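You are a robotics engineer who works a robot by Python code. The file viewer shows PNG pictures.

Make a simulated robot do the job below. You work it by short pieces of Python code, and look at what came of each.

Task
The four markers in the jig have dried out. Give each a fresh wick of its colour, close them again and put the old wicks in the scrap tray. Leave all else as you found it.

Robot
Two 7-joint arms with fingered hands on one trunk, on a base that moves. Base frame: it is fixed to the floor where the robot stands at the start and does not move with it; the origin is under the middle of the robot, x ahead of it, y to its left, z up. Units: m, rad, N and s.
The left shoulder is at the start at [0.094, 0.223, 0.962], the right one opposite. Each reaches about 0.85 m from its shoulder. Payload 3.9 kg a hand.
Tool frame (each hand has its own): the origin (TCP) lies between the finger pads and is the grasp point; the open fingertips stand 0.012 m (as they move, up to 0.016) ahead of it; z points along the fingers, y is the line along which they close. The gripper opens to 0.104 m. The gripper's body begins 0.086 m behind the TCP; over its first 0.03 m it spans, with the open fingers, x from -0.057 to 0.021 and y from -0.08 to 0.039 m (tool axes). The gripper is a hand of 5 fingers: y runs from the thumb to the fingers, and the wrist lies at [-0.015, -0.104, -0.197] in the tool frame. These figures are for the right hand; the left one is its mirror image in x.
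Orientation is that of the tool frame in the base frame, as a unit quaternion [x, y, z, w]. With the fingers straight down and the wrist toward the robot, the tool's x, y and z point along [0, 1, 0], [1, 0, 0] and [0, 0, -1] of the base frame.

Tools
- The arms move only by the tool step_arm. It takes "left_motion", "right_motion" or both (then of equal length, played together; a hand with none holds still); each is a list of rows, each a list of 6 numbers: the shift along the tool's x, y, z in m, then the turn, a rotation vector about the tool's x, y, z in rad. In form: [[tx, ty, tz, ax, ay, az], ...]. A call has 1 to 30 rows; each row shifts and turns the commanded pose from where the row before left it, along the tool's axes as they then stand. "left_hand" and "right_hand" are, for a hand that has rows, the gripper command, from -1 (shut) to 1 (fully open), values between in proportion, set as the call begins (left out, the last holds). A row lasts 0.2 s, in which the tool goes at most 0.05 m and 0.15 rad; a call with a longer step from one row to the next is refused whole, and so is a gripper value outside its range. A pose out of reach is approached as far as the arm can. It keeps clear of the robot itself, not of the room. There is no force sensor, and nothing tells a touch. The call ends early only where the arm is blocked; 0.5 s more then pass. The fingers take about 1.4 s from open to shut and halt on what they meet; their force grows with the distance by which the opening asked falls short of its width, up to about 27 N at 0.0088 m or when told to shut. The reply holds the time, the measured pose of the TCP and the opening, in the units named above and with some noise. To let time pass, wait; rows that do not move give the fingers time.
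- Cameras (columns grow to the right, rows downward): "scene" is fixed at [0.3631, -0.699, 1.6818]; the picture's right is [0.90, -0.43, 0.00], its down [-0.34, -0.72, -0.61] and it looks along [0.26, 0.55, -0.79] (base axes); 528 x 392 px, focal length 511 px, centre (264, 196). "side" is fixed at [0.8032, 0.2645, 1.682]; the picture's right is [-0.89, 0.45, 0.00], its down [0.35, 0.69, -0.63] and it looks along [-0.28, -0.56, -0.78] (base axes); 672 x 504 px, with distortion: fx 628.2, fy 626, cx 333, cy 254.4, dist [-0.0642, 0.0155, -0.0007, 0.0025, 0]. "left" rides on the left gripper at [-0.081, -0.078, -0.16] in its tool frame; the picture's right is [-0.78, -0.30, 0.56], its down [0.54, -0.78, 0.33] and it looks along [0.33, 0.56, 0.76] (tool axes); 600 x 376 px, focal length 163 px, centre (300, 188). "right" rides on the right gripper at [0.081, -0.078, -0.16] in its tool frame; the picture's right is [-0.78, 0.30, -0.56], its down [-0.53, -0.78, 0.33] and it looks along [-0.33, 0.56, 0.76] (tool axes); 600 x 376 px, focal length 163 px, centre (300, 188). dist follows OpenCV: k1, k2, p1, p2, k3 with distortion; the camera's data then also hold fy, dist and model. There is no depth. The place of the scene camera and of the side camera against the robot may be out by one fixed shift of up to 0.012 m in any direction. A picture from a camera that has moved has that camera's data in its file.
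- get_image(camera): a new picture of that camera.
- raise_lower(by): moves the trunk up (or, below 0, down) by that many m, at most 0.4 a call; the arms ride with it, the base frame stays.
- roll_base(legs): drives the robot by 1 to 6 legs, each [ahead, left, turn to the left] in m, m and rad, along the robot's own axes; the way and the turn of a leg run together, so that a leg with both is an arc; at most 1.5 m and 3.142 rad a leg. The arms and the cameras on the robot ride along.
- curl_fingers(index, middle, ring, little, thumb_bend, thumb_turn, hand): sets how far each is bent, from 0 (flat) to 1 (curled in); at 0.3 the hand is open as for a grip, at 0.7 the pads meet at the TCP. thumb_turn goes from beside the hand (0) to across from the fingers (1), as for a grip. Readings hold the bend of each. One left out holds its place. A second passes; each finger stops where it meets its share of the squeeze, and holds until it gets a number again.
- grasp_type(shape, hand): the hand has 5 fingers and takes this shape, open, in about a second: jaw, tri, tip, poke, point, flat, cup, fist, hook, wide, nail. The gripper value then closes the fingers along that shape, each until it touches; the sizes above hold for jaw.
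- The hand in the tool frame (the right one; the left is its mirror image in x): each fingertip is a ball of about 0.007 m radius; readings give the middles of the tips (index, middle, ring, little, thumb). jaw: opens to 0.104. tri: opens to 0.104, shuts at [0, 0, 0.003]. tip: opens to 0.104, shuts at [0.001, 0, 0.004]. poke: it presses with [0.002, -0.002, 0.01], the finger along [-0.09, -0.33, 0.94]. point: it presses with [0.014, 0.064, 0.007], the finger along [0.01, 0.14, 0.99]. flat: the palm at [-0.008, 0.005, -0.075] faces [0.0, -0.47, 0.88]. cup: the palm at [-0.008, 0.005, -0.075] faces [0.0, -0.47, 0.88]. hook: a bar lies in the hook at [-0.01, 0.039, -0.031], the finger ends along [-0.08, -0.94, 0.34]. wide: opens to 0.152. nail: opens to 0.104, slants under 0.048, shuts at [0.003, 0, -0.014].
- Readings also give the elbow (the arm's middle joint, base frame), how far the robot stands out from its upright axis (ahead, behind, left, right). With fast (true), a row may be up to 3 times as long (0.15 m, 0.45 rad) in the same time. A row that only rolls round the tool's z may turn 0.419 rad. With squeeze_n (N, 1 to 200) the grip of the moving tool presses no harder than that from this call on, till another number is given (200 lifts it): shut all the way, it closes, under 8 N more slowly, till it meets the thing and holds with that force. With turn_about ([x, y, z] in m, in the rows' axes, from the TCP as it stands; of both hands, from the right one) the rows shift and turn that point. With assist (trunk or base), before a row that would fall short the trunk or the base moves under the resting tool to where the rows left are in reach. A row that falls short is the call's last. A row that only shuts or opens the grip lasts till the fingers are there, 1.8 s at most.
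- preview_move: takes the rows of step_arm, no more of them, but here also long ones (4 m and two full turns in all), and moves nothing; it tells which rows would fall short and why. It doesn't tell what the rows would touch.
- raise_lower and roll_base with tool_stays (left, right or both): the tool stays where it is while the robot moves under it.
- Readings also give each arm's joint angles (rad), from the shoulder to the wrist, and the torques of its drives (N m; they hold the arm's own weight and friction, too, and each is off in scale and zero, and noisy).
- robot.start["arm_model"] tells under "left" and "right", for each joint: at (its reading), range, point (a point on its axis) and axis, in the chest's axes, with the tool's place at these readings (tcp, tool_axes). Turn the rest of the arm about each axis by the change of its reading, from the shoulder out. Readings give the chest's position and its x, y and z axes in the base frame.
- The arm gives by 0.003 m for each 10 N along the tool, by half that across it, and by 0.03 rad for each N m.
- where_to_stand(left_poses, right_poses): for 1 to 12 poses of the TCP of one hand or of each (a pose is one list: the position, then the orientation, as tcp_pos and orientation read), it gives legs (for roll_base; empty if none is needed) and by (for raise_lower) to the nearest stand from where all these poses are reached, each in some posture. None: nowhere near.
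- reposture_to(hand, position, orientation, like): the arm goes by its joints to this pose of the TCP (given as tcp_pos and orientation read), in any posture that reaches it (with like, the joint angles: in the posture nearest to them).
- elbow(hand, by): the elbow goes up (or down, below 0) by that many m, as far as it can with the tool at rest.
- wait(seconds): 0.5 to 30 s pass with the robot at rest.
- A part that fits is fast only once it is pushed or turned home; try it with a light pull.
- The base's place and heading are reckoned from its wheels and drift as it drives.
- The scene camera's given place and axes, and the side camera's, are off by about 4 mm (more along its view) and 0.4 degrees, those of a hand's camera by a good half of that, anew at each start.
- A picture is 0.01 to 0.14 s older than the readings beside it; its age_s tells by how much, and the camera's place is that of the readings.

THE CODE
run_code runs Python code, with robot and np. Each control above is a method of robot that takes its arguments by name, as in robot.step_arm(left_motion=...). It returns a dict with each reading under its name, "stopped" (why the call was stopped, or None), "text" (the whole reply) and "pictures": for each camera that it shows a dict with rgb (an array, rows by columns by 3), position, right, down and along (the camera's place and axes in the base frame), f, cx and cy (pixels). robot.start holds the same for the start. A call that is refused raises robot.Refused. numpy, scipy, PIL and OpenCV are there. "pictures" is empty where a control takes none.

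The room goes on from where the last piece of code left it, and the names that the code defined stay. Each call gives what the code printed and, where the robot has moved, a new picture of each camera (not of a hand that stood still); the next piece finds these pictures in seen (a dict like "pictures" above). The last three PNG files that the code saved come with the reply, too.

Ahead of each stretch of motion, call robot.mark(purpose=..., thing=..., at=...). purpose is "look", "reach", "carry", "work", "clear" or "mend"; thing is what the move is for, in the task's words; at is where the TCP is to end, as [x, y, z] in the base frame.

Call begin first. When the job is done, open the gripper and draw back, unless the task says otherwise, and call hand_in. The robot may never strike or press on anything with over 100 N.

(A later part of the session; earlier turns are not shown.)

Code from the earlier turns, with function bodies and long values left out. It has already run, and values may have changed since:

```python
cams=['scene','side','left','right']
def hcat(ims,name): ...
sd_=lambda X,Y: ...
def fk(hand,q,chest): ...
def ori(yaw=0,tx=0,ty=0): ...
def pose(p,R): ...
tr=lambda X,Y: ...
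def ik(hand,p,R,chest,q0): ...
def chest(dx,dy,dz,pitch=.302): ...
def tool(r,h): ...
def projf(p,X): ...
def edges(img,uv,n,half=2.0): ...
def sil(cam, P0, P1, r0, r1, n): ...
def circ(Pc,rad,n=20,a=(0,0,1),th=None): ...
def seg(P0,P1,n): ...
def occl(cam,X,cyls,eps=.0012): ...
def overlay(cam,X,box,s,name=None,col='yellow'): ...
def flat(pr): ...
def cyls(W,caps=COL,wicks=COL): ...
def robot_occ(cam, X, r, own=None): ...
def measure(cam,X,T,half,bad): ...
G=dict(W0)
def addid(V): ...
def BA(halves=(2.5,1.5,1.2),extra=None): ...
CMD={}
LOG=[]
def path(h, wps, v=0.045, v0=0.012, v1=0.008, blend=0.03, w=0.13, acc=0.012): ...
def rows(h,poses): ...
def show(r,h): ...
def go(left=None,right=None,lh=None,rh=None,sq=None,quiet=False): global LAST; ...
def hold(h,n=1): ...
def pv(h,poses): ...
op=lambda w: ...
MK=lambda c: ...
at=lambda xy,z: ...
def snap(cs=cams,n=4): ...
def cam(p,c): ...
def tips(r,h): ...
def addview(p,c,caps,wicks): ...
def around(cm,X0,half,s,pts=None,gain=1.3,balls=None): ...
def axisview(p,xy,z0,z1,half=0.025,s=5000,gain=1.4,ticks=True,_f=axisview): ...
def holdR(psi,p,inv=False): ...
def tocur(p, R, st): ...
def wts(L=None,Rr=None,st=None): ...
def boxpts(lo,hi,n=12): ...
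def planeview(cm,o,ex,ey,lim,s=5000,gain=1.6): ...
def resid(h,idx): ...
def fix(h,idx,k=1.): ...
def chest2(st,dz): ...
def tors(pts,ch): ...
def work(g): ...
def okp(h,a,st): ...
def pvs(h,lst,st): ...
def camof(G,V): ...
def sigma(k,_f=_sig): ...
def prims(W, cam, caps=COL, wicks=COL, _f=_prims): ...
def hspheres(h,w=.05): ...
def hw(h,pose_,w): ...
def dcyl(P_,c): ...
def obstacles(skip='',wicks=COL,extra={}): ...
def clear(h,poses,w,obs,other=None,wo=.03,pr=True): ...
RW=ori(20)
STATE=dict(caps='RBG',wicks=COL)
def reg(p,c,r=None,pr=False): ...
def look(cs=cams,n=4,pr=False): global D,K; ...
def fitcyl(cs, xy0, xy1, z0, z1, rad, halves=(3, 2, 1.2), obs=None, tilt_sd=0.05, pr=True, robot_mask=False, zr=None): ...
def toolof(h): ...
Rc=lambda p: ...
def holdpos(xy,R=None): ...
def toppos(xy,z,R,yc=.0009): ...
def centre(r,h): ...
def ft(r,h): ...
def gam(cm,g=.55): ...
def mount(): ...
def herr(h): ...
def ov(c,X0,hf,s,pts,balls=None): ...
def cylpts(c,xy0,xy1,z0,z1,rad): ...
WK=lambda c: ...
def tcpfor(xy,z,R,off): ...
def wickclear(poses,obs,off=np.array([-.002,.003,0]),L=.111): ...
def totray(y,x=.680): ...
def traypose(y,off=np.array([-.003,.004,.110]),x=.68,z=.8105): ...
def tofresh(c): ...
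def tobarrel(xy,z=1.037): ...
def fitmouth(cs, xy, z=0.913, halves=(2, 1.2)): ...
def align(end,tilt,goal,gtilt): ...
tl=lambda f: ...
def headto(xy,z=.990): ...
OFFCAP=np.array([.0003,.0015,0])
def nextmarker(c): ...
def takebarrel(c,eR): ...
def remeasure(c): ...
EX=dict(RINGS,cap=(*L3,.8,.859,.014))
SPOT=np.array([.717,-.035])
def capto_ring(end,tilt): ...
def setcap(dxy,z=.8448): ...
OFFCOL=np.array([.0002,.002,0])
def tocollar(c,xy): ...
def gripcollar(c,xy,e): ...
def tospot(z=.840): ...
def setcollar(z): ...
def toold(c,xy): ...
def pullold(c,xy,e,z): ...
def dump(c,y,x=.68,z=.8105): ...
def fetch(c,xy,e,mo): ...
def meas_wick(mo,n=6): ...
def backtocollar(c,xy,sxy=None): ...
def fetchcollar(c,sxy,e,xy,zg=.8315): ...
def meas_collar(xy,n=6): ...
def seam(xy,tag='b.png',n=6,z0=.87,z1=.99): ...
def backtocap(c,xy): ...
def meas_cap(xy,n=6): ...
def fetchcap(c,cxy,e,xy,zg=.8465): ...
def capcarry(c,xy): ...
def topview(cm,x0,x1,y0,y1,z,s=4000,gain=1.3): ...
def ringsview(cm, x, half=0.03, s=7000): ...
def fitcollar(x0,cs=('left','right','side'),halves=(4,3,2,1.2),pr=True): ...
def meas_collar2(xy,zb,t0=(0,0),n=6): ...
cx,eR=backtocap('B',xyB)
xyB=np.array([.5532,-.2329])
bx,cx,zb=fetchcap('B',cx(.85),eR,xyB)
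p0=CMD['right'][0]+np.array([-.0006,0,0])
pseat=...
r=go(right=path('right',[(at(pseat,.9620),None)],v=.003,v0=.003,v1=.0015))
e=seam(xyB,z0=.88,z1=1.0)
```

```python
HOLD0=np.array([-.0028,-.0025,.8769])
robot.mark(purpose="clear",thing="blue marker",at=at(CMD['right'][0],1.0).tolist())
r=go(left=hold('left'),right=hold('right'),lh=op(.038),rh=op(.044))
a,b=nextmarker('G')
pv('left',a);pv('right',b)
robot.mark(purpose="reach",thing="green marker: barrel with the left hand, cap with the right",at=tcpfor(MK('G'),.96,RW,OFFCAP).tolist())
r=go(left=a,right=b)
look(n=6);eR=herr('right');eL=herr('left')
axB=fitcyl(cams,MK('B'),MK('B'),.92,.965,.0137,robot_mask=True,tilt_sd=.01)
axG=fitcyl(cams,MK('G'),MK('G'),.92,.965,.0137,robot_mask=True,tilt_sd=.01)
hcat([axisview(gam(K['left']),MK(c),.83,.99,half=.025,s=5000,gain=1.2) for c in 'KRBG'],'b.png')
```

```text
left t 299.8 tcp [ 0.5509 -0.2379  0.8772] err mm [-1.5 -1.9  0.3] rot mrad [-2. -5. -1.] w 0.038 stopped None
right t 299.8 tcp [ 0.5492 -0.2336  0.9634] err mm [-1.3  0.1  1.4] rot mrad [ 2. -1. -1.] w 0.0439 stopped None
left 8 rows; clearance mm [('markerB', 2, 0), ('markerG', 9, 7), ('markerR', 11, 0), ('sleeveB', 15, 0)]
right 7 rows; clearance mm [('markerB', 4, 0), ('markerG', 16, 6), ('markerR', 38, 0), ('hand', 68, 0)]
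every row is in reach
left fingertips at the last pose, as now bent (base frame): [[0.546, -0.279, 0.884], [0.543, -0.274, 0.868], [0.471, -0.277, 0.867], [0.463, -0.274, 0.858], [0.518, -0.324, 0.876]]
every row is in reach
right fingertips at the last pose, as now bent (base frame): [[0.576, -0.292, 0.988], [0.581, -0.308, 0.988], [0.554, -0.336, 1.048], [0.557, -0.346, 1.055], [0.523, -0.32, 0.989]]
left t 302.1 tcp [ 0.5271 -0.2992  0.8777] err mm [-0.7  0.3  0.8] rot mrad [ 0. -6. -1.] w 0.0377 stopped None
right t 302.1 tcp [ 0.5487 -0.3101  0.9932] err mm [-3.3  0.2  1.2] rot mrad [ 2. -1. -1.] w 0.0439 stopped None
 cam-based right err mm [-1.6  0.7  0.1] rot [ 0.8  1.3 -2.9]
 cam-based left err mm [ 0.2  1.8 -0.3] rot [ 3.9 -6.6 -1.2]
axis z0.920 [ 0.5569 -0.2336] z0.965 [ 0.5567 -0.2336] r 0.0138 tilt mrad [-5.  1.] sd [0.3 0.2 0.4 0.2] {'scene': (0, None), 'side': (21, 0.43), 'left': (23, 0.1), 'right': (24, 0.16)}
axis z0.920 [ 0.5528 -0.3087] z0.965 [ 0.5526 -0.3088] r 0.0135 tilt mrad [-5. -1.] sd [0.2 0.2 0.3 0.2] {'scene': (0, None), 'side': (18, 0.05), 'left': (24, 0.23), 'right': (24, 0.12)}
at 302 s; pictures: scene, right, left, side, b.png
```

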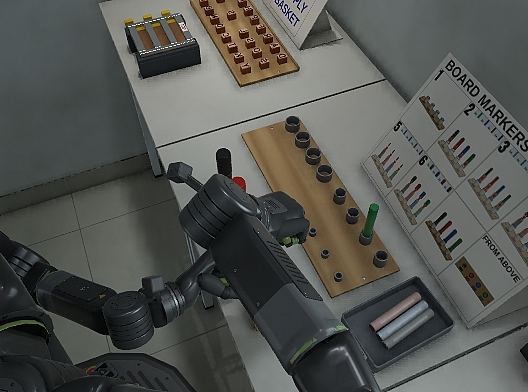

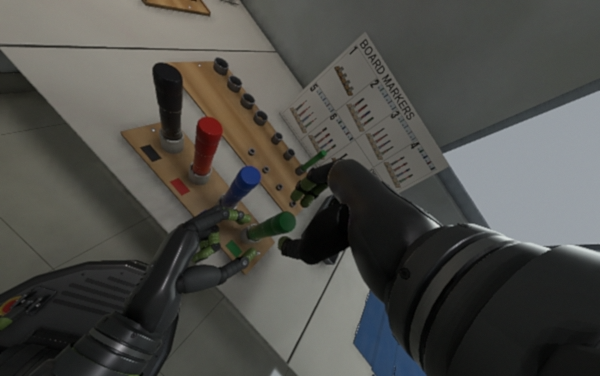

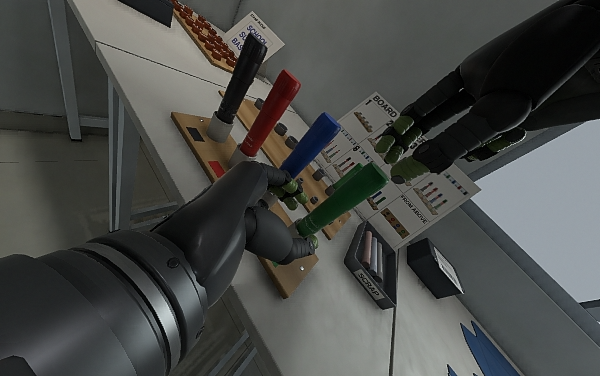

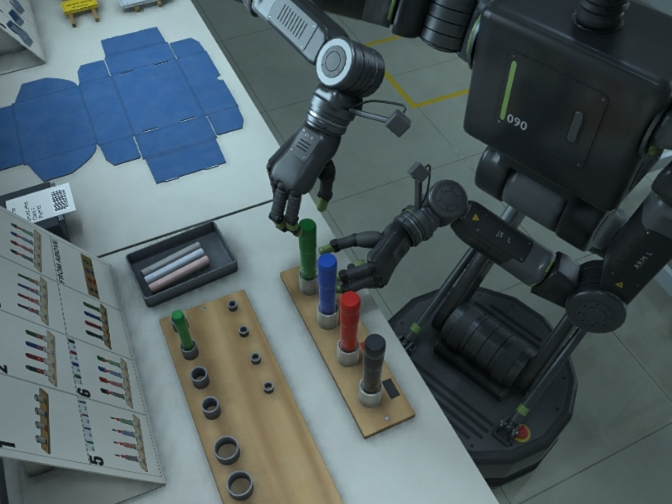

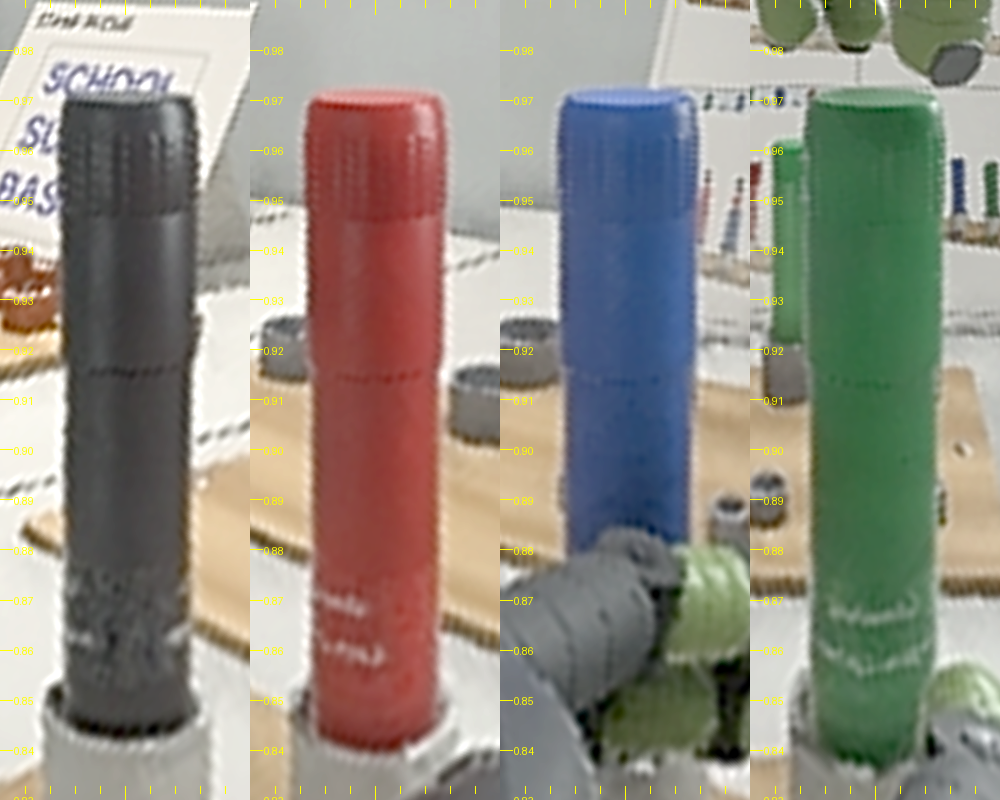

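```python
G['mxB'],G['myB']=.5567,-.2336;STATE['caps']='KRBG'
ax,eR=takebarrel('G',eR*.3+np.array([.0012,-.0004,0]));herr('left')
```

```text
left t 303.1 tcp [ 0.5481 -0.3108  0.8757] err mm [-1.8  0.4 -1.2] rot mrad [ 2. -6. -0.] w 0.0372 stopped None
right t 303.1 tcp [ 0.5491 -0.3095  0.9601] err mm [-1.6 -0.2  0.1] rot mrad [ 2. -1. -1.] w 0.0439 stopped None
left t 304.5 tcp [ 0.5503 -0.3113  0.8759] err mm [ 0.4 -0.1 -1. ] rot mrad [ 2. -5. -0.] w 0.0208 stopped None
left tips mm [[-7.8, 17.6, 4.8], [9.8, 18.7, 3.8], [-0.3, -17.4, 3.4]] w 0.0208 circle  tq [4.27, -7.64, 1.71, 4.16, -1.01, 0.47, 0.08]
 cam-based right err mm [-0.4  0.5  0.6] rot [ 1.8 -0.5 -2.1]
axis z0.888 [ 0.5509 -0.3078] z0.912 [ 0.5506 -0.3076] r 0.0125 tilt mrad [-15.  10.] sd [0.3 0.2 0.3 0.2] {'left': (24, 0.18), 'right': (13, 0.31), 'side': (23, 0.37)}
axis z0.920 [ 0.5509 -0.3076] z0.960 [ 0.5506 -0.3079] r 0.0138 tilt mrad [-8. -7.] sd [0.3 0.1 0.3 0.2] {'left': (24, 0.2), 'right': (24, 0.23), 'side': (22, 0.24)}
cap - aim mm [-1.   0.1]
 cam-based left err mm [ 1.7  1.5 -1.3] rot [ 3.  -5.5 -1.6]
at 304 s; pictures: scene, right, left, side, b.png
```

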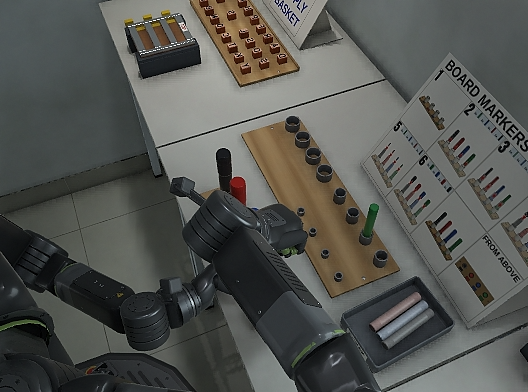

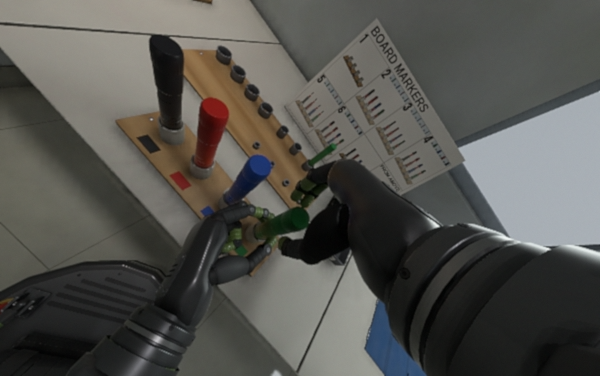

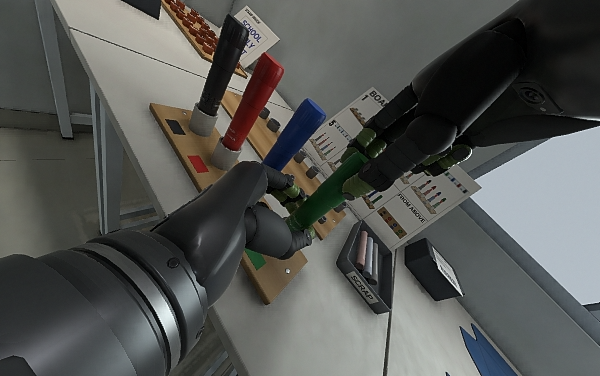

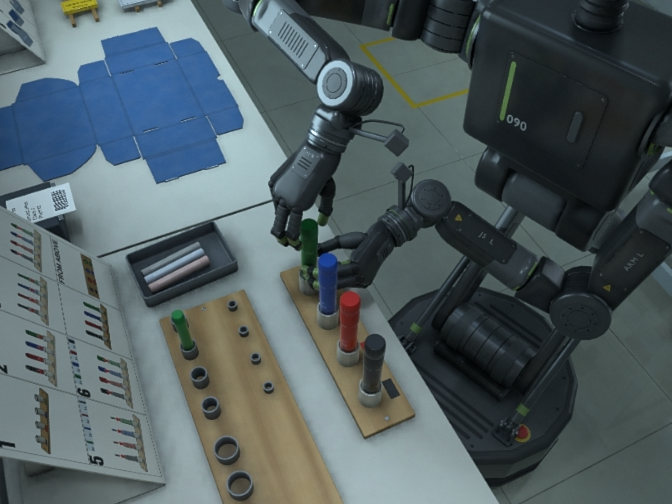

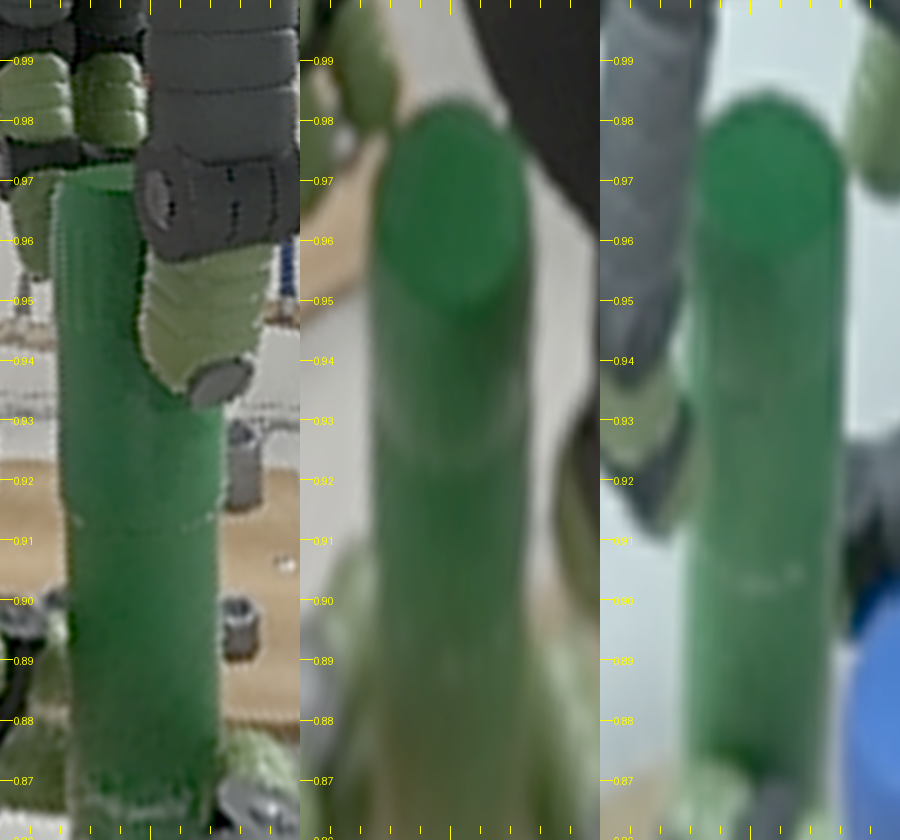

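```python
r=go(right=path('right',[(CMD['right'][0]+[-.0007,.0001,0],None)],v=.003),rh=op(.018));ft(r,'right')
robot.mark(purpose="work",thing="cap of the green marker",at=at(CMD['right'][0],1.024).tolist())
r=go(right=path('right',[(at(CMD['right'][0],.974),None)],v=.004,v0=.002,v1=.004,acc=.002));ft(r,'right')
xyG=ax(.92)
e=seam(xyG,n=4,z0=.87,z1=1.0);herr('left')
```

```text
right t 305.8 tcp [ 0.5496 -0.3082  0.9602] err mm [-0.4  1.   0.2] rot mrad [ 2. -1. -1.] w 0.0215 stopped None
right tips mm [[7.7, 16.4, 2.9], [-9.3, 18.6, 4.8], [0.3, -16.0, 1.9]] w 0.0215 circle (array([-2.8,  1.8]), 18.0) tq [12.38, -2.65, 5.62, 0.06, -1.4, -0.13, 0.06]
right t 307.2 tcp [ 0.5494 -0.3083  0.9749] err mm [-0.6  0.9  0.9] rot mrad [ 2. -1. -1.] w 0.0218 stopped None
right tips mm [[8.8, 16.4, 3.1], [-9.3, 18.6, 4.8], [0.1, -17.4, 2.2]] w 0.0218 circle (array([-2.2,  1.2]), 18.8) tq [11.71, -3.38, 5.45, -0.16, -1.22, -0.14, 0.07]
 cam-based right err mm [0.1 1.  0.4] rot [ 2.4  0.4 -1.9]
 cam-based left err mm [ 2.   1.3 -1.8] rot [ 2.7 -4.6 -1.9]
at 307 s; pictures: scene, right, side, b.png
```

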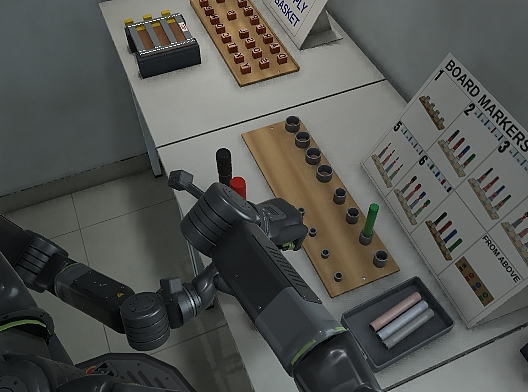

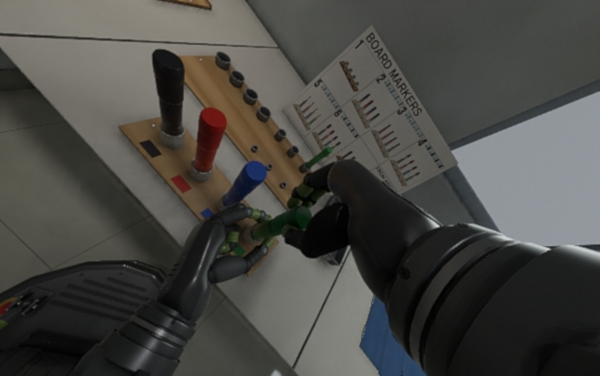

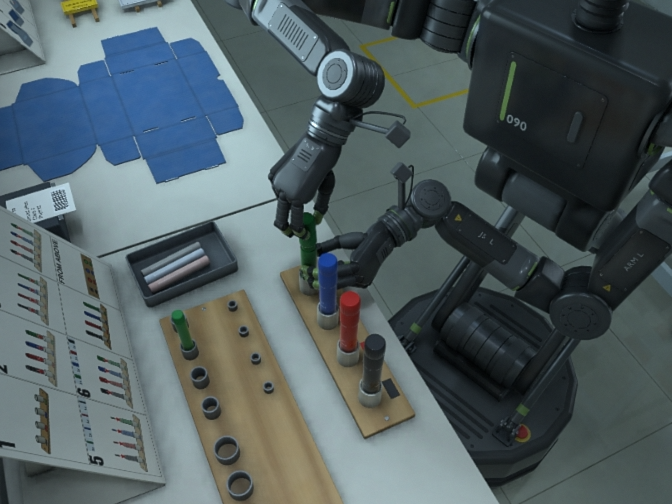

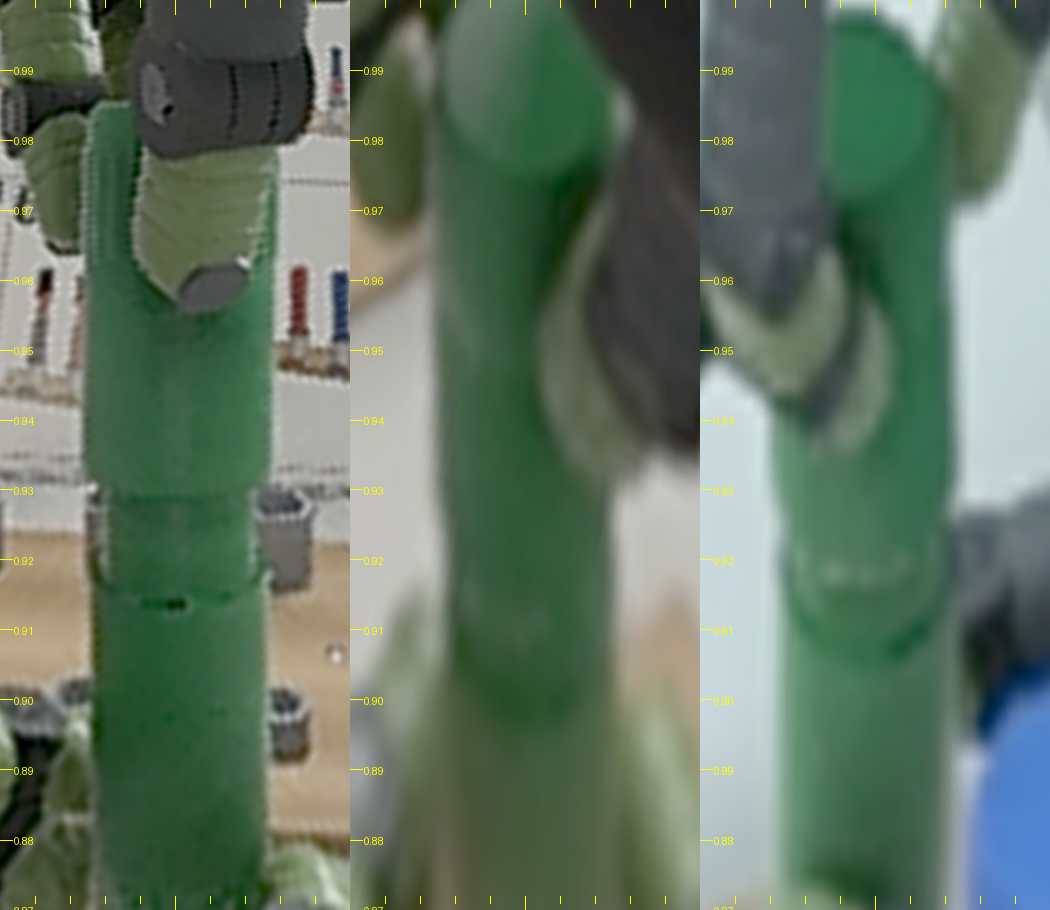

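```python
cx,eR=capcarry('G',xyG)
```

```text
axis z0.934 [ 0.5525 -0.3079] z0.974 [ 0.553  -0.3087] r 0.0135 tilt mrad [ 14. -20.] sd [0.3 0.2 0.4 0.4] {'left': (24, 0.16), 'right': (13, 0.52), 'side': (18, 0.09)}
right 15 rows; clearance mm [('old', 13, 0), ('markerB', 41, 0), ('table', 57, 14), ('hand', 76, 0)]
  wick clearance [('old', -11, 0), ('markerB', 48, 3), ('sleeveG', 92, 0)]
right t 311.5 tcp [ 0.7792 -0.0987  0.8774] err mm [0.4 0.5 0.4] rot mrad [ 4. -1. -1.] w 0.0215 stopped None
right tips mm [[8.8, 16.4, 3.1], [-9.1, 18.6, 4.4], [-0.5, -17.0, 4.4]] w 0.0215 circle (array([-2.1,  1.4]), 18.5) tq [21.0, -0.63, 5.01, 0.06, -0.71, -0.44, -0.05]
 cam-based right err mm [0.1 0.4 1. ] rot [ 3.6  0.3 -1.3]
axis z0.838 [ 0.7821 -0.1007] z0.870 [ 0.7821 -0.1006] r 0.0137 tilt mrad [-1.  4.] sd [0.5 0.6 0.6 0.8] {'right': (5, 0.48), 'side': (5, 0.21), 'scene': (0, None)}
off mm [-0.6 -1. ] tool says [ 0.7804 -0.0983  0.836 ]
at 312 s; pictures: scene, right, side, a.png
```

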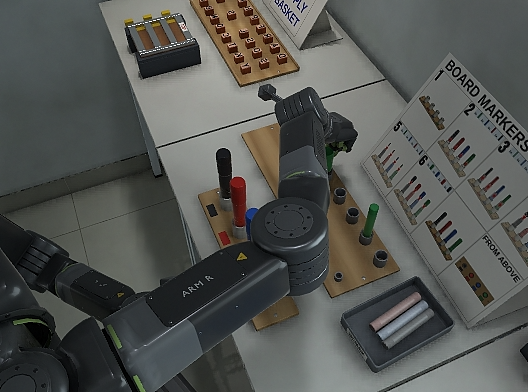

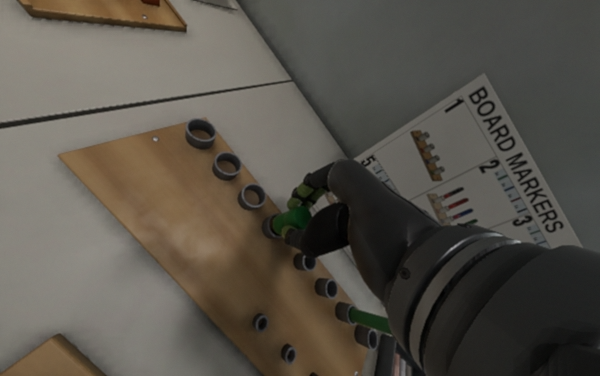

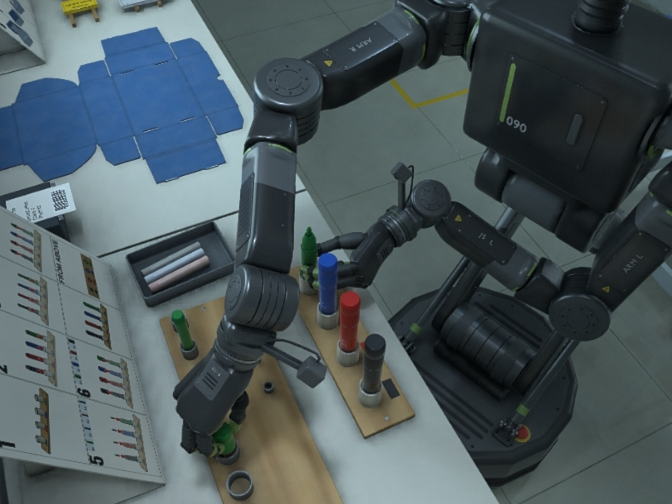

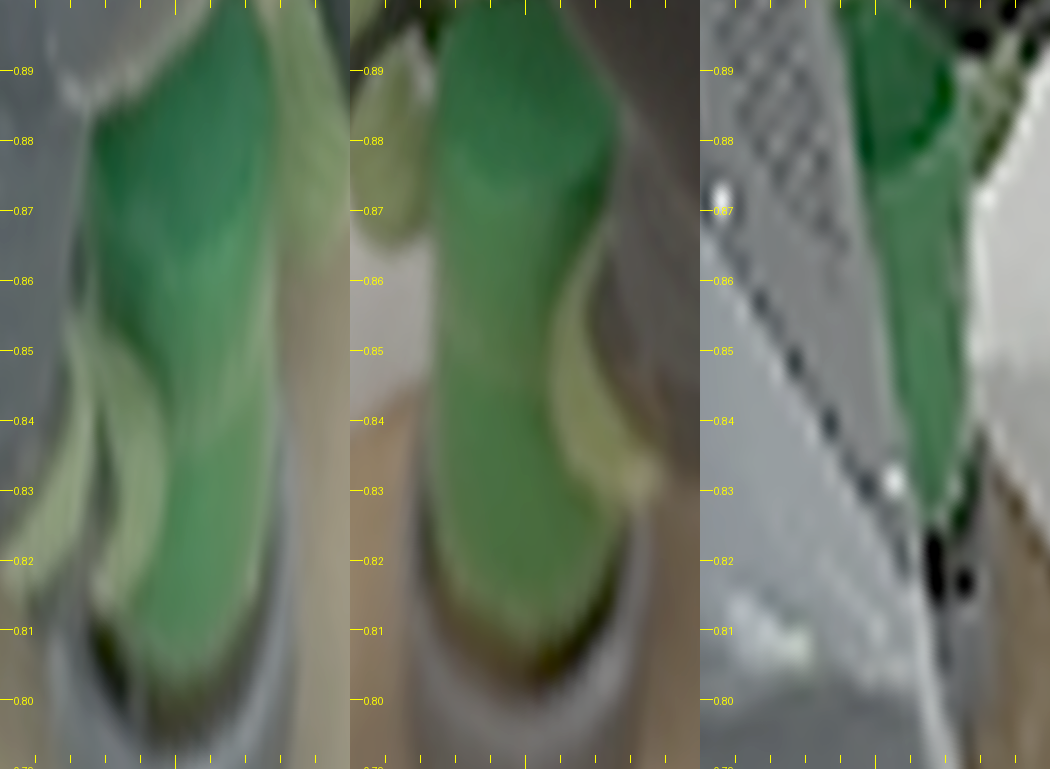

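```python
setcap(np.array([.0004,.0004]),z=.8445)
cx,bx,eR=tocollar('G',xyG+[.0005,-.0003])
```

```text
right t 313.1 tcp [ 0.7809 -0.0985  0.8462] err mm [1.7 0.3 1.7] rot mrad [ 3. -3. -1.] w 0.0219 stopped None
right tips mm [[7.0, 16.4, 3.6], [-9.1, 18.6, 4.4], [-0.5, -17.0, 4.4]] w 0.0219 circle (array([-3.3,  1.2]), 18.4) tq [18.55, -2.04, 4.31, 0.34, -0.25, -0.33, -0.04]
right t 314.6 tcp [ 0.7784 -0.0967  0.8453] err mm [-0.8  2.1  0.8] rot mrad [ 3. -0. -1.] w 0.0403 stopped None
right 12 rows; clearance mm [('markerG', 8, 11), ('markerB', 40, 11), ('table', 42, 0), ('hand', 77, 11)]
right t 317.6 tcp [ 0.5481 -0.3086  0.9871] err mm [-1.5  0.2  2.1] rot mrad [ 5.  4. -1.] w 0.0404 stopped None
 cam-based right err mm [-1.1 -0.2  1.3] rot [ 4.7  4.1 -1.8]
axis z0.921 [ 0.5505 -0.3075] z0.934 [ 0.5504 -0.3076] r 0.0108 tilt mrad [-5. -7.] sd [0.3 0.2 0.2 0.1] {'left': (17, 0.16), 'right': (16, 0.34), 'side': (17, 0.16)}
axis z0.888 [ 0.5504 -0.3084] z0.915 [ 0.5501 -0.3083] r 0.0126 tilt mrad [-10.   2.] sd [0.3 0.2 0.3 0.2] {'left': (23, 0.15), 'right': (12, 0.19), 'side': (23, 0.32)}
at 318 s; pictures: scene, right, side, b.png
```

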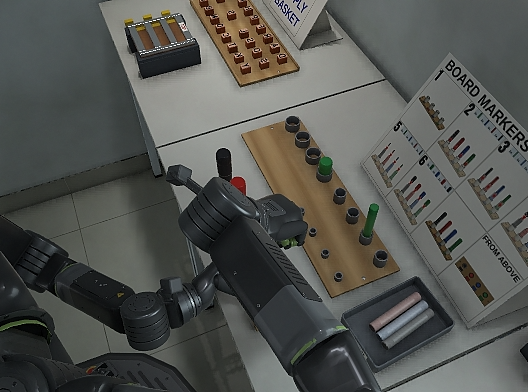

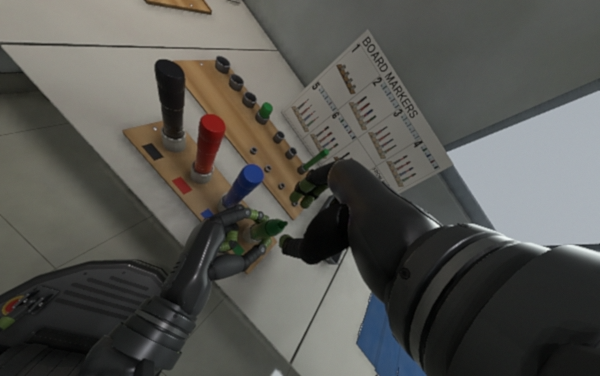

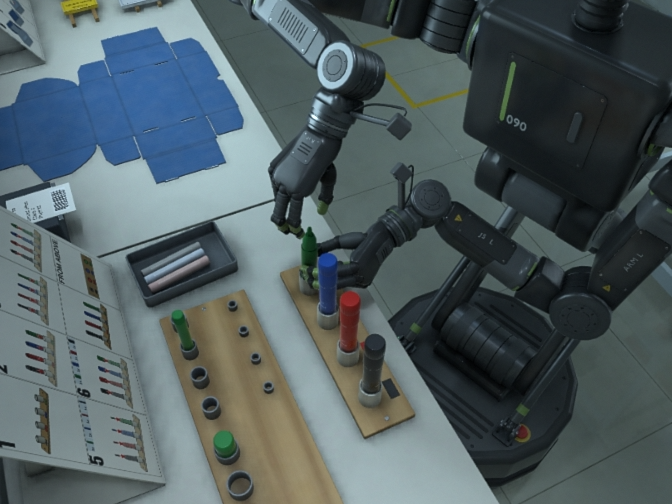

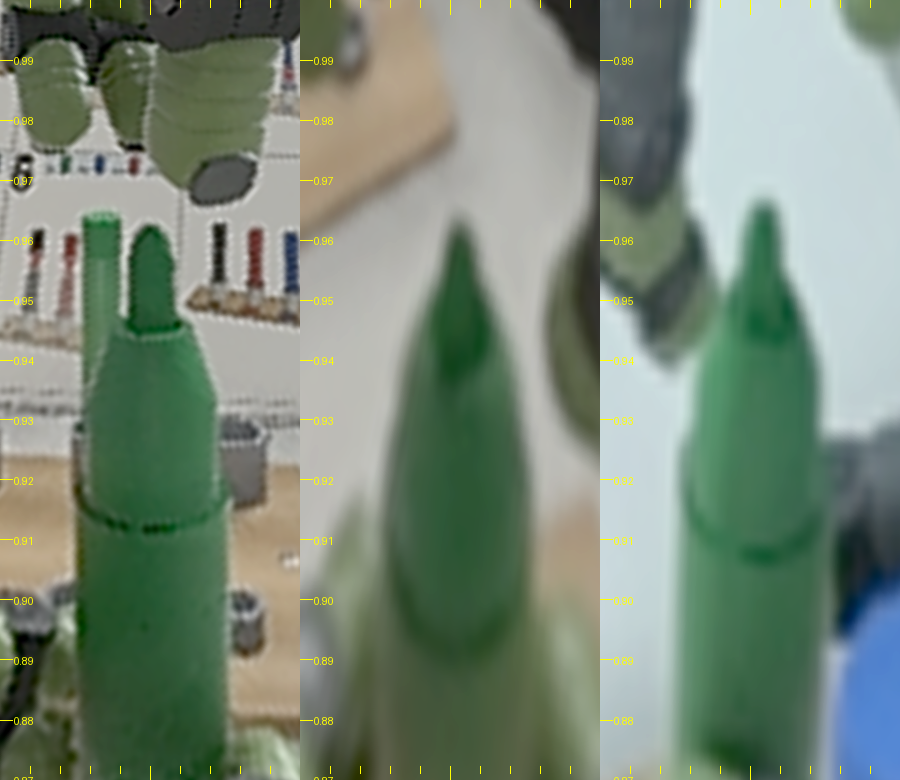

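```python
xyG=np.array([.5502,-.3081])
gripcollar('G',xyG,eR*.5)
r=go(left=hold('left'),right=hold('right'),lh=op(.0145),rh=op(.005));ft(r,'left');ft(r,'right')
r=go(right=path('right',[(at(CMD['right'][0],.9520),None)],v=.007,v0=.005,v1=.006,acc=.003));ft(r,'right')
e=seam(xyG,n=3,z0=.87,z1=1.0);herr('left')
```

```text
right t 319.7 tcp [ 0.547  -0.3093  0.9303] err mm [-1.9 -0.4  0.8] rot mrad [ 5.  4. -4.] w 0.0404 stopped None
right t 321.1 tcp [ 0.5477 -0.3082  0.9308] err mm [-1.2  0.7  1.3] rot mrad [ 7. -0. -4.] w 0.0142 stopped None
right tips mm [[9.3, 10.8, 3.8], [-9.9, 15.0, 3.8], [0.1, -15.3, 2.4]] w 0.0142 circle (array([-3. ,  0.5]), 16.1) tq [11.54, -2.6, 4.81, 1.01, -0.41, -0.04, -0.01]
left t 321.8 tcp [ 0.5528 -0.311   0.8749] err mm [ 2.9  0.2 -2. ] rot mrad [ 3. -2. -3.] w 0.0197 stopped None
right t 321.8 tcp [ 0.548  -0.3083  0.9311] err mm [-0.9  0.6  1.6] rot mrad [ 7. -0. -4.] w 0.0119 stopped None
left tips mm [[-9.0, 16.2, 3.9], [7.9, 17.5, 3.4], [-0.1, -17.2, 3.1]] w 0.0197 circle  tq [4.15, -7.25, 0.44, 5.61, -1.43, 0.45, 0.07]
right tips mm [[9.1, 9.1, 3.9], [-9.4, 15.5, 3.8], [0.2, -15.0, 3.0]] w 0.0119 circle (array([-4.3,  0.3]), 16.0) tq [10.96, -2.95, 4.59, 1.15, -0.3, -0.14, 0.05]
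right t 323.2 tcp [ 0.5494 -0.3079  0.9538] err mm [0.5 1.  1.8] rot mrad [ 5.  4. -4.] w 0.0114 stopped None
right tips mm [[8.9, 8.4, 3.3], [-7.8, 14.6, 4.8], [-0.1, -15.6, 2.1]] w 0.0114 circle (array([-3.9, -0.5]), 15.6) tq [11.99, -2.01, 5.52, 0.55, -0.96, -0.07, -0.04]
 cam-based right err mm [0.4 0.4 0.6] rot [ 4.7  4.6 -1.7]
 cam-based left err mm [1.7 0.3 0.9] rot [ 2.3 -6.3 -0.7]
at 323 s; pictures: scene, right, side, b.png
```

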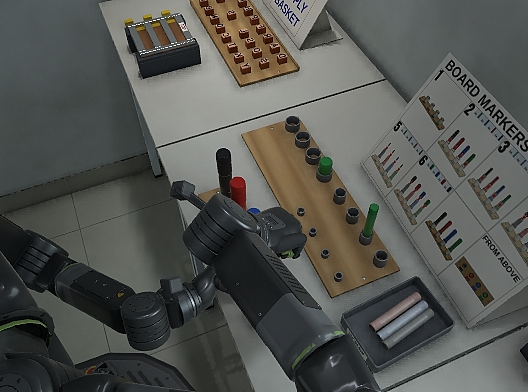

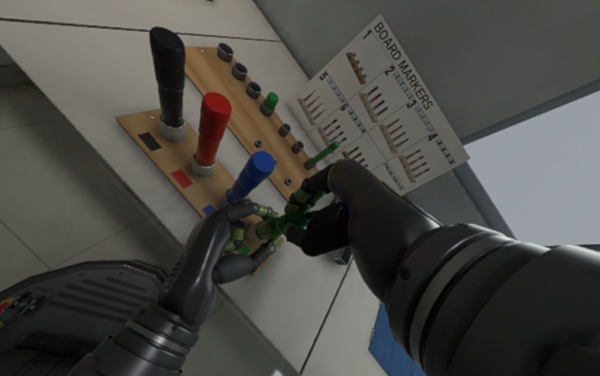

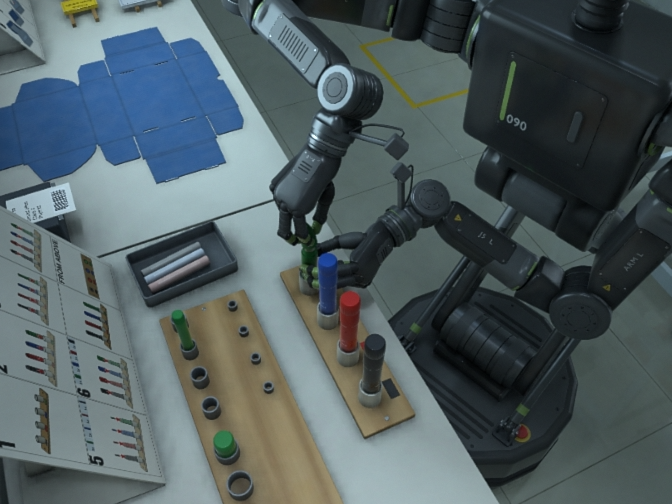

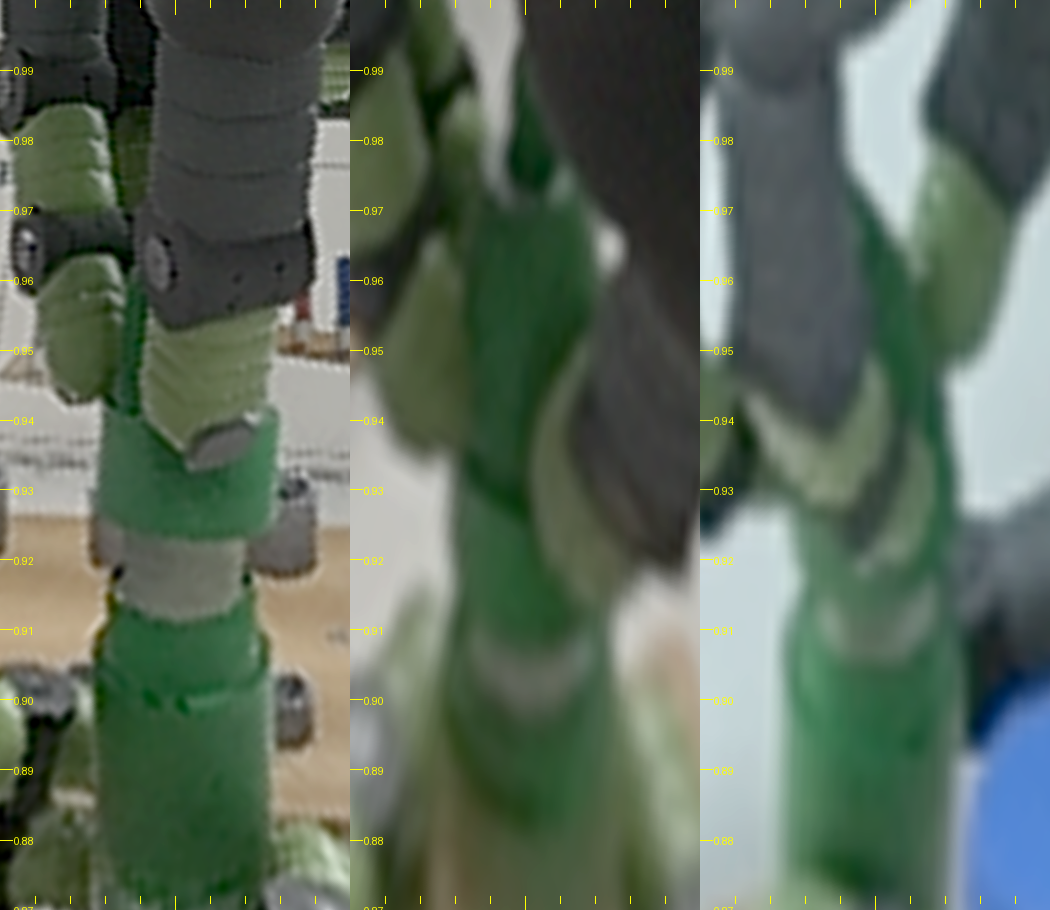

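```python
look(['left','right','side'],n=6)
for t in([.08,-.04],[.15,-.06],[.2,-.08]): xc=fitcollar(np.r_[.5502,-.3098,.926,t],halves=(2.5,1.5,1.2))
xc=fitcollar(np.r_[.5502,-.3098,.926,.15,-.06],halves=(2.5,1.5,1.2))
hcat([ringsview(K[k],xc) for k in('left','right','side')],'a.png')
```

```text
collar [ 0.5497 -0.309   0.926 ] tilt [142. -73.] sd [ 0.4  0.2  1.5 12.9  9.3] {'left': (12, 0.34), 'right': (8, 0.21), 'side': (17, 0.24)}
collar [ 0.5494 -0.3088  0.9261] tilt [186. -97.] sd [ 0.4  0.2  1.5 12.   9.6] {'left': (11, 0.27), 'right': (8, 0.36), 'side': (15, 0.06)}
collar [ 0.5494 -0.3088  0.9261] tilt [190. -99.] sd [ 0.4  0.3  1.5 12.1  9.8] {'left': (11, 0.27), 'right': (8, 0.36), 'side': (15, 0.08)}
collar [ 0.5494 -0.3088  0.9261] tilt [186. -97.] sd [ 0.4  0.2  1.5 12.   9.6] {'left': (11, 0.27), 'right': (8, 0.36), 'side': (15, 0.06)}
at 323 s; pictures: a.png
```

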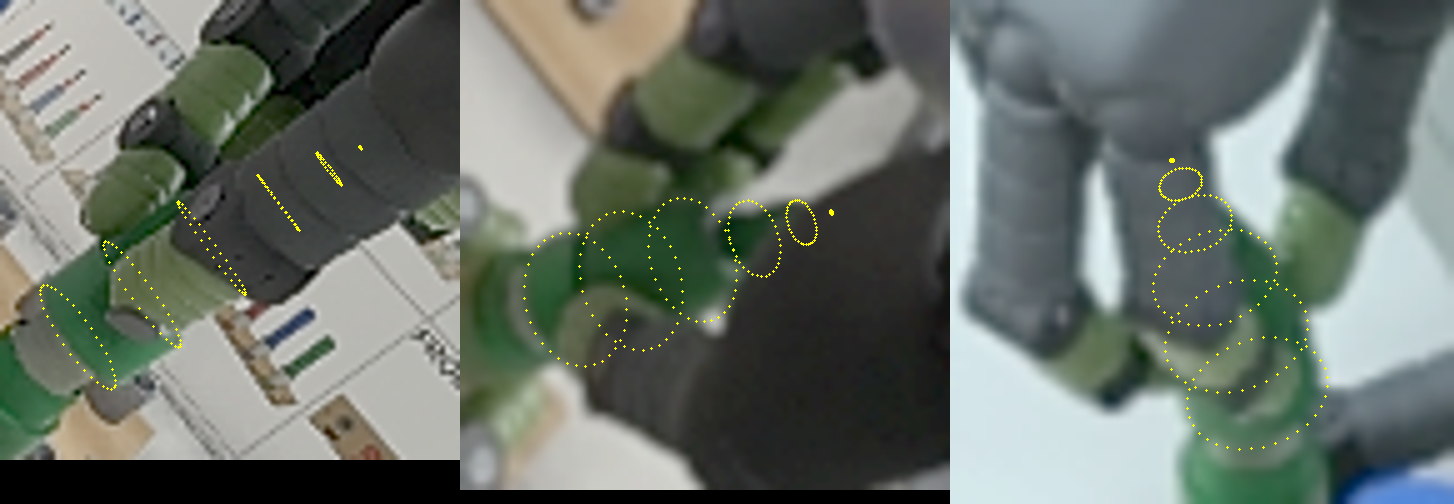

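```python
P_,_=toolof('right');endG=xc[:3]-(P_-CMD['right'][0]);tG=np.array([.18,-.095])
OB=obstacles('G',wicks=STATE['wicks'],extra=dict(EX,old=(*xyG,.8,.93,.0085)))
for S,f in[(SPOT,.5),(SPOT,1),(np.array([.719,-.005]),1),(np.array([.719,-.005]),.7)]:
    pa,Ra=align(endG,tG,at(S,.804),tG*(1-f));print(S,f,pa.round(4))
    clear('right',[(pa,Ra)],.034,OB)
```

```text
[ 0.717 -0.035] 0.5 [ 0.7146 -0.0334  0.8304]
right 1 rows; clearance mm [('markerK', 1, 0), ('table', 10, 0), ('L2', 18, 0), ('L1', 29, 0)]
[ 0.717 -0.035] 1 [ 0.7123 -0.0322  0.83  ]
right 1 rows; clearance mm [('markerK', -13, 0), ('table', 8, 0), ('L2', 21, 0), ('L1', 31, 0)]
[ 0.719 -0.005] 1 [ 0.7143 -0.0022  0.83  ]
right 1 rows; clearance mm [('markerK', 1, 0), ('table', 8, 0), ('L1', 21, 0), ('L2', 35, 0)]
[ 0.719 -0.005] 0.7 [ 0.7157 -0.0029  0.8303]
right 1 rows; clearance mm [('markerK', 7, 0), ('table', 9, 0), ('L1', 20, 0), ('L2', 33, 0)]
at 323 s; pictures: none, as the robot has not moved
```

```python
SPOT3=np.array([.722,.033])
pa,Ra=align(endG,tG,at(SPOT3,.814),tG*.2);p0=CMD['right'][0]
pl=path('right',[(at(p0,1.0),RW),(np.array([.67,p0[1]+.05,1.01]),RW),(at(pa,.97)+[0,-.01,0],Ra),(at(pa,.92),Ra),(pa,Ra)],blend=.03,v0=.006,acc=.008)
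clear('right',pl,.015,OB);clear('right',[(pa-[0,0,.01],Ra)],.034,OB);wickclear(pl,OB,off=OFFCOL,L=.03);pv('right',pl)
```

```text
right 17 rows; clearance mm [('table', 20, 16), ('old', 21, 0), ('L1', 31, 16), ('L0', 34, 16)]
right 1 rows; clearance mm [('table', 9, 0), ('L1', 23, 0), ('L0', 24, 0), ('markerK', 32, 0)]
  wick clearance [('old', 0, 0), ('L1', 42, 16), ('L0', 47, 16)]
every row is in reach
right fingertips at the last pose, as now bent (base frame): [[0.723, 0.046, 0.837], [0.735, 0.033, 0.839], [0.712, 0.015, 0.909], [0.716, 0.004, 0.914], [0.704, 0.03, 0.838]]
at 323 s; pictures: scene, side
```

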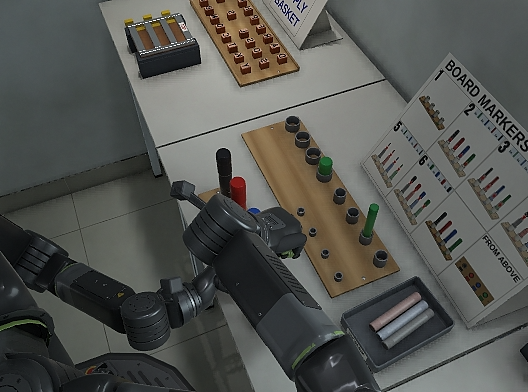

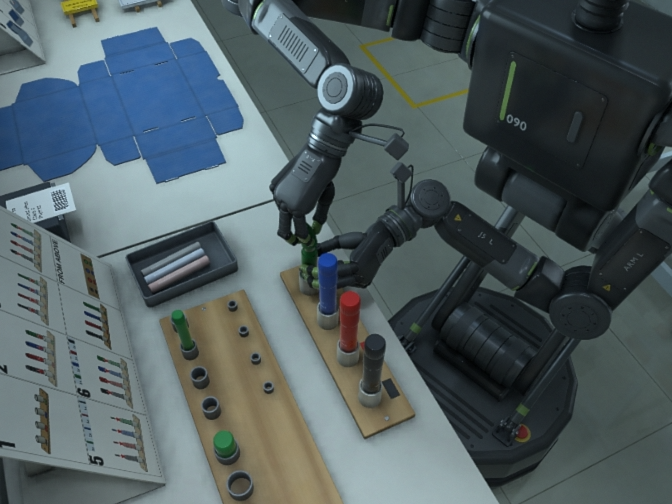

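```python
r_=[r_ for cm,r_ in LOG if abs(cm['right'][0][2]-.8338)<1e-4][0]
ch=(np.array(r_['chest position']),np.array(r_['chest axes']).T)
_,_,pts=fk('right',r_['right_joint angles'],ch);pts=np.array(pts);print(pts.round(3))
P0,R0=tool(r_,'right');wl=R0.T@(pts[5]-P0);print('wrist in tool',wl)
def segd(a,b):
    t=np.linspace(0,1,60)[:,None];Q=a+t*(b-a)
    return {c:round(float(dcyl(Q,(*MK(c),.8,.972,.014)).min()),3) for c in 'KRBG'}
print('then',segd(pts[3],pts[5]))
w2=pa-[0,0,.01]+Ra@wl;print(w2,'now',segd(pts[3]+(w2-pts[5])*.6-[0,0,.02],w2))
```

```text
[[ 0.185 -0.407  1.145]
 [ 0.207 -0.473  1.145]
 [ 0.301 -0.445  1.133]
 [ 0.513 -0.362  1.102]
 [ 0.56  -0.278  1.08 ]
 [ 0.619 -0.087  1.035]
 [ 0.65  -0.075  0.991]]
wrist in tool [-0.0152 -0.1075 -0.1994]
then {'K': 0.077, 'R': 0.081, 'B': 0.093, 'G': 0.11}
[ 0.5951 -0.0013  1.0173] now {'K': 0.057, 'R': 0.069, 'B': 0.084, 'G': 0.101}
at 323 s; pictures: none, as the robot has not moved
```

```python
pa,Ra=align(endG,tG,at(SPOT3,.815),tG*.35);p0=CMD['right'][0]
pl=path('right',[(at(p0,1.0),RW),(np.array([.67,p0[1]+.05,1.01]),RW),(at(pa,.97)+[0,-.01,0],Ra),(at(pa,.92),Ra),(pa,Ra)],blend=.03,v0=.006,acc=.008)
clear('right',pl,.015,OB)
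robot.mark(purpose="carry",thing="collar of the green marker, to the board",at=(pa-[0,0,.011]).tolist())
r=go(left=hold('left'),right=pl,lh=op(.018),rh=op(.009));ft(r,'right');ft(r,'left')
look(n=5);herr('right')
P_,R_=toolof('right');x0=np.r_[SPOT3+(P_-CMD['right'][0])[:2],.815,tG*.35]
xc2=fitcollar(x0,cs=('right','left'),halves=(2.5,1.5,1.2))
hcat([ringsview(K[k],x0) for k in('left','right','scene')],'a.png')
hcat([axisview(gam(K[k]),SPOT3,.785,.885,half=.025,s=7000,gain=1.1) for k in('left','right','scene')],'b.png')
```

```text
right 17 rows; clearance mm [('old', 21, 0), ('table', 21, 16), ('L1', 30, 16), ('L0', 33, 16)]
left t 327.9 tcp [ 0.5507 -0.3112  0.8752] err mm [ 0.8 -0.  -1.7] rot mrad [ 2. -5. -3.] w 0.0193 stopped None
right t 327.9 tcp [0.7192 0.0345 0.8418] err mm [ 0.3 -0.4  0.5] rot mrad [ 0.  0. -2.] w 0.0114 stopped None
right tips mm [[9.0, 9.1, 3.6], [-9.2, 13.5, 3.2], [-0.9, -14.7, 2.9]] w 0.0114 circle (array([-2.8,  0.1]), 14.9) tq [20.17, -2.09, 2.35, 0.76, -0.95, -0.32, 0.06]
left tips mm [[-8.9, 16.4, 3.9], [8.3, 17.5, 4.1], [-0.5, -18.6, 2.4]] w 0.0193 circle  tq [3.52, -7.62, 0.99, 4.29, -1.19, 0.38, -0.1]
 cam-based right err mm [1.5 0.8 1.4] rot [ 0.1  1.2 -0.3]
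collar [0.7262 0.0344 0.815 ] tilt [-37. -19.] sd [ 1.1  1.2  1.5 25.7 24.8] {'right': (5, 0.26), 'left': (7, 0.13)}
at 328 s; pictures: scene, right, side, a.png, b.png
```

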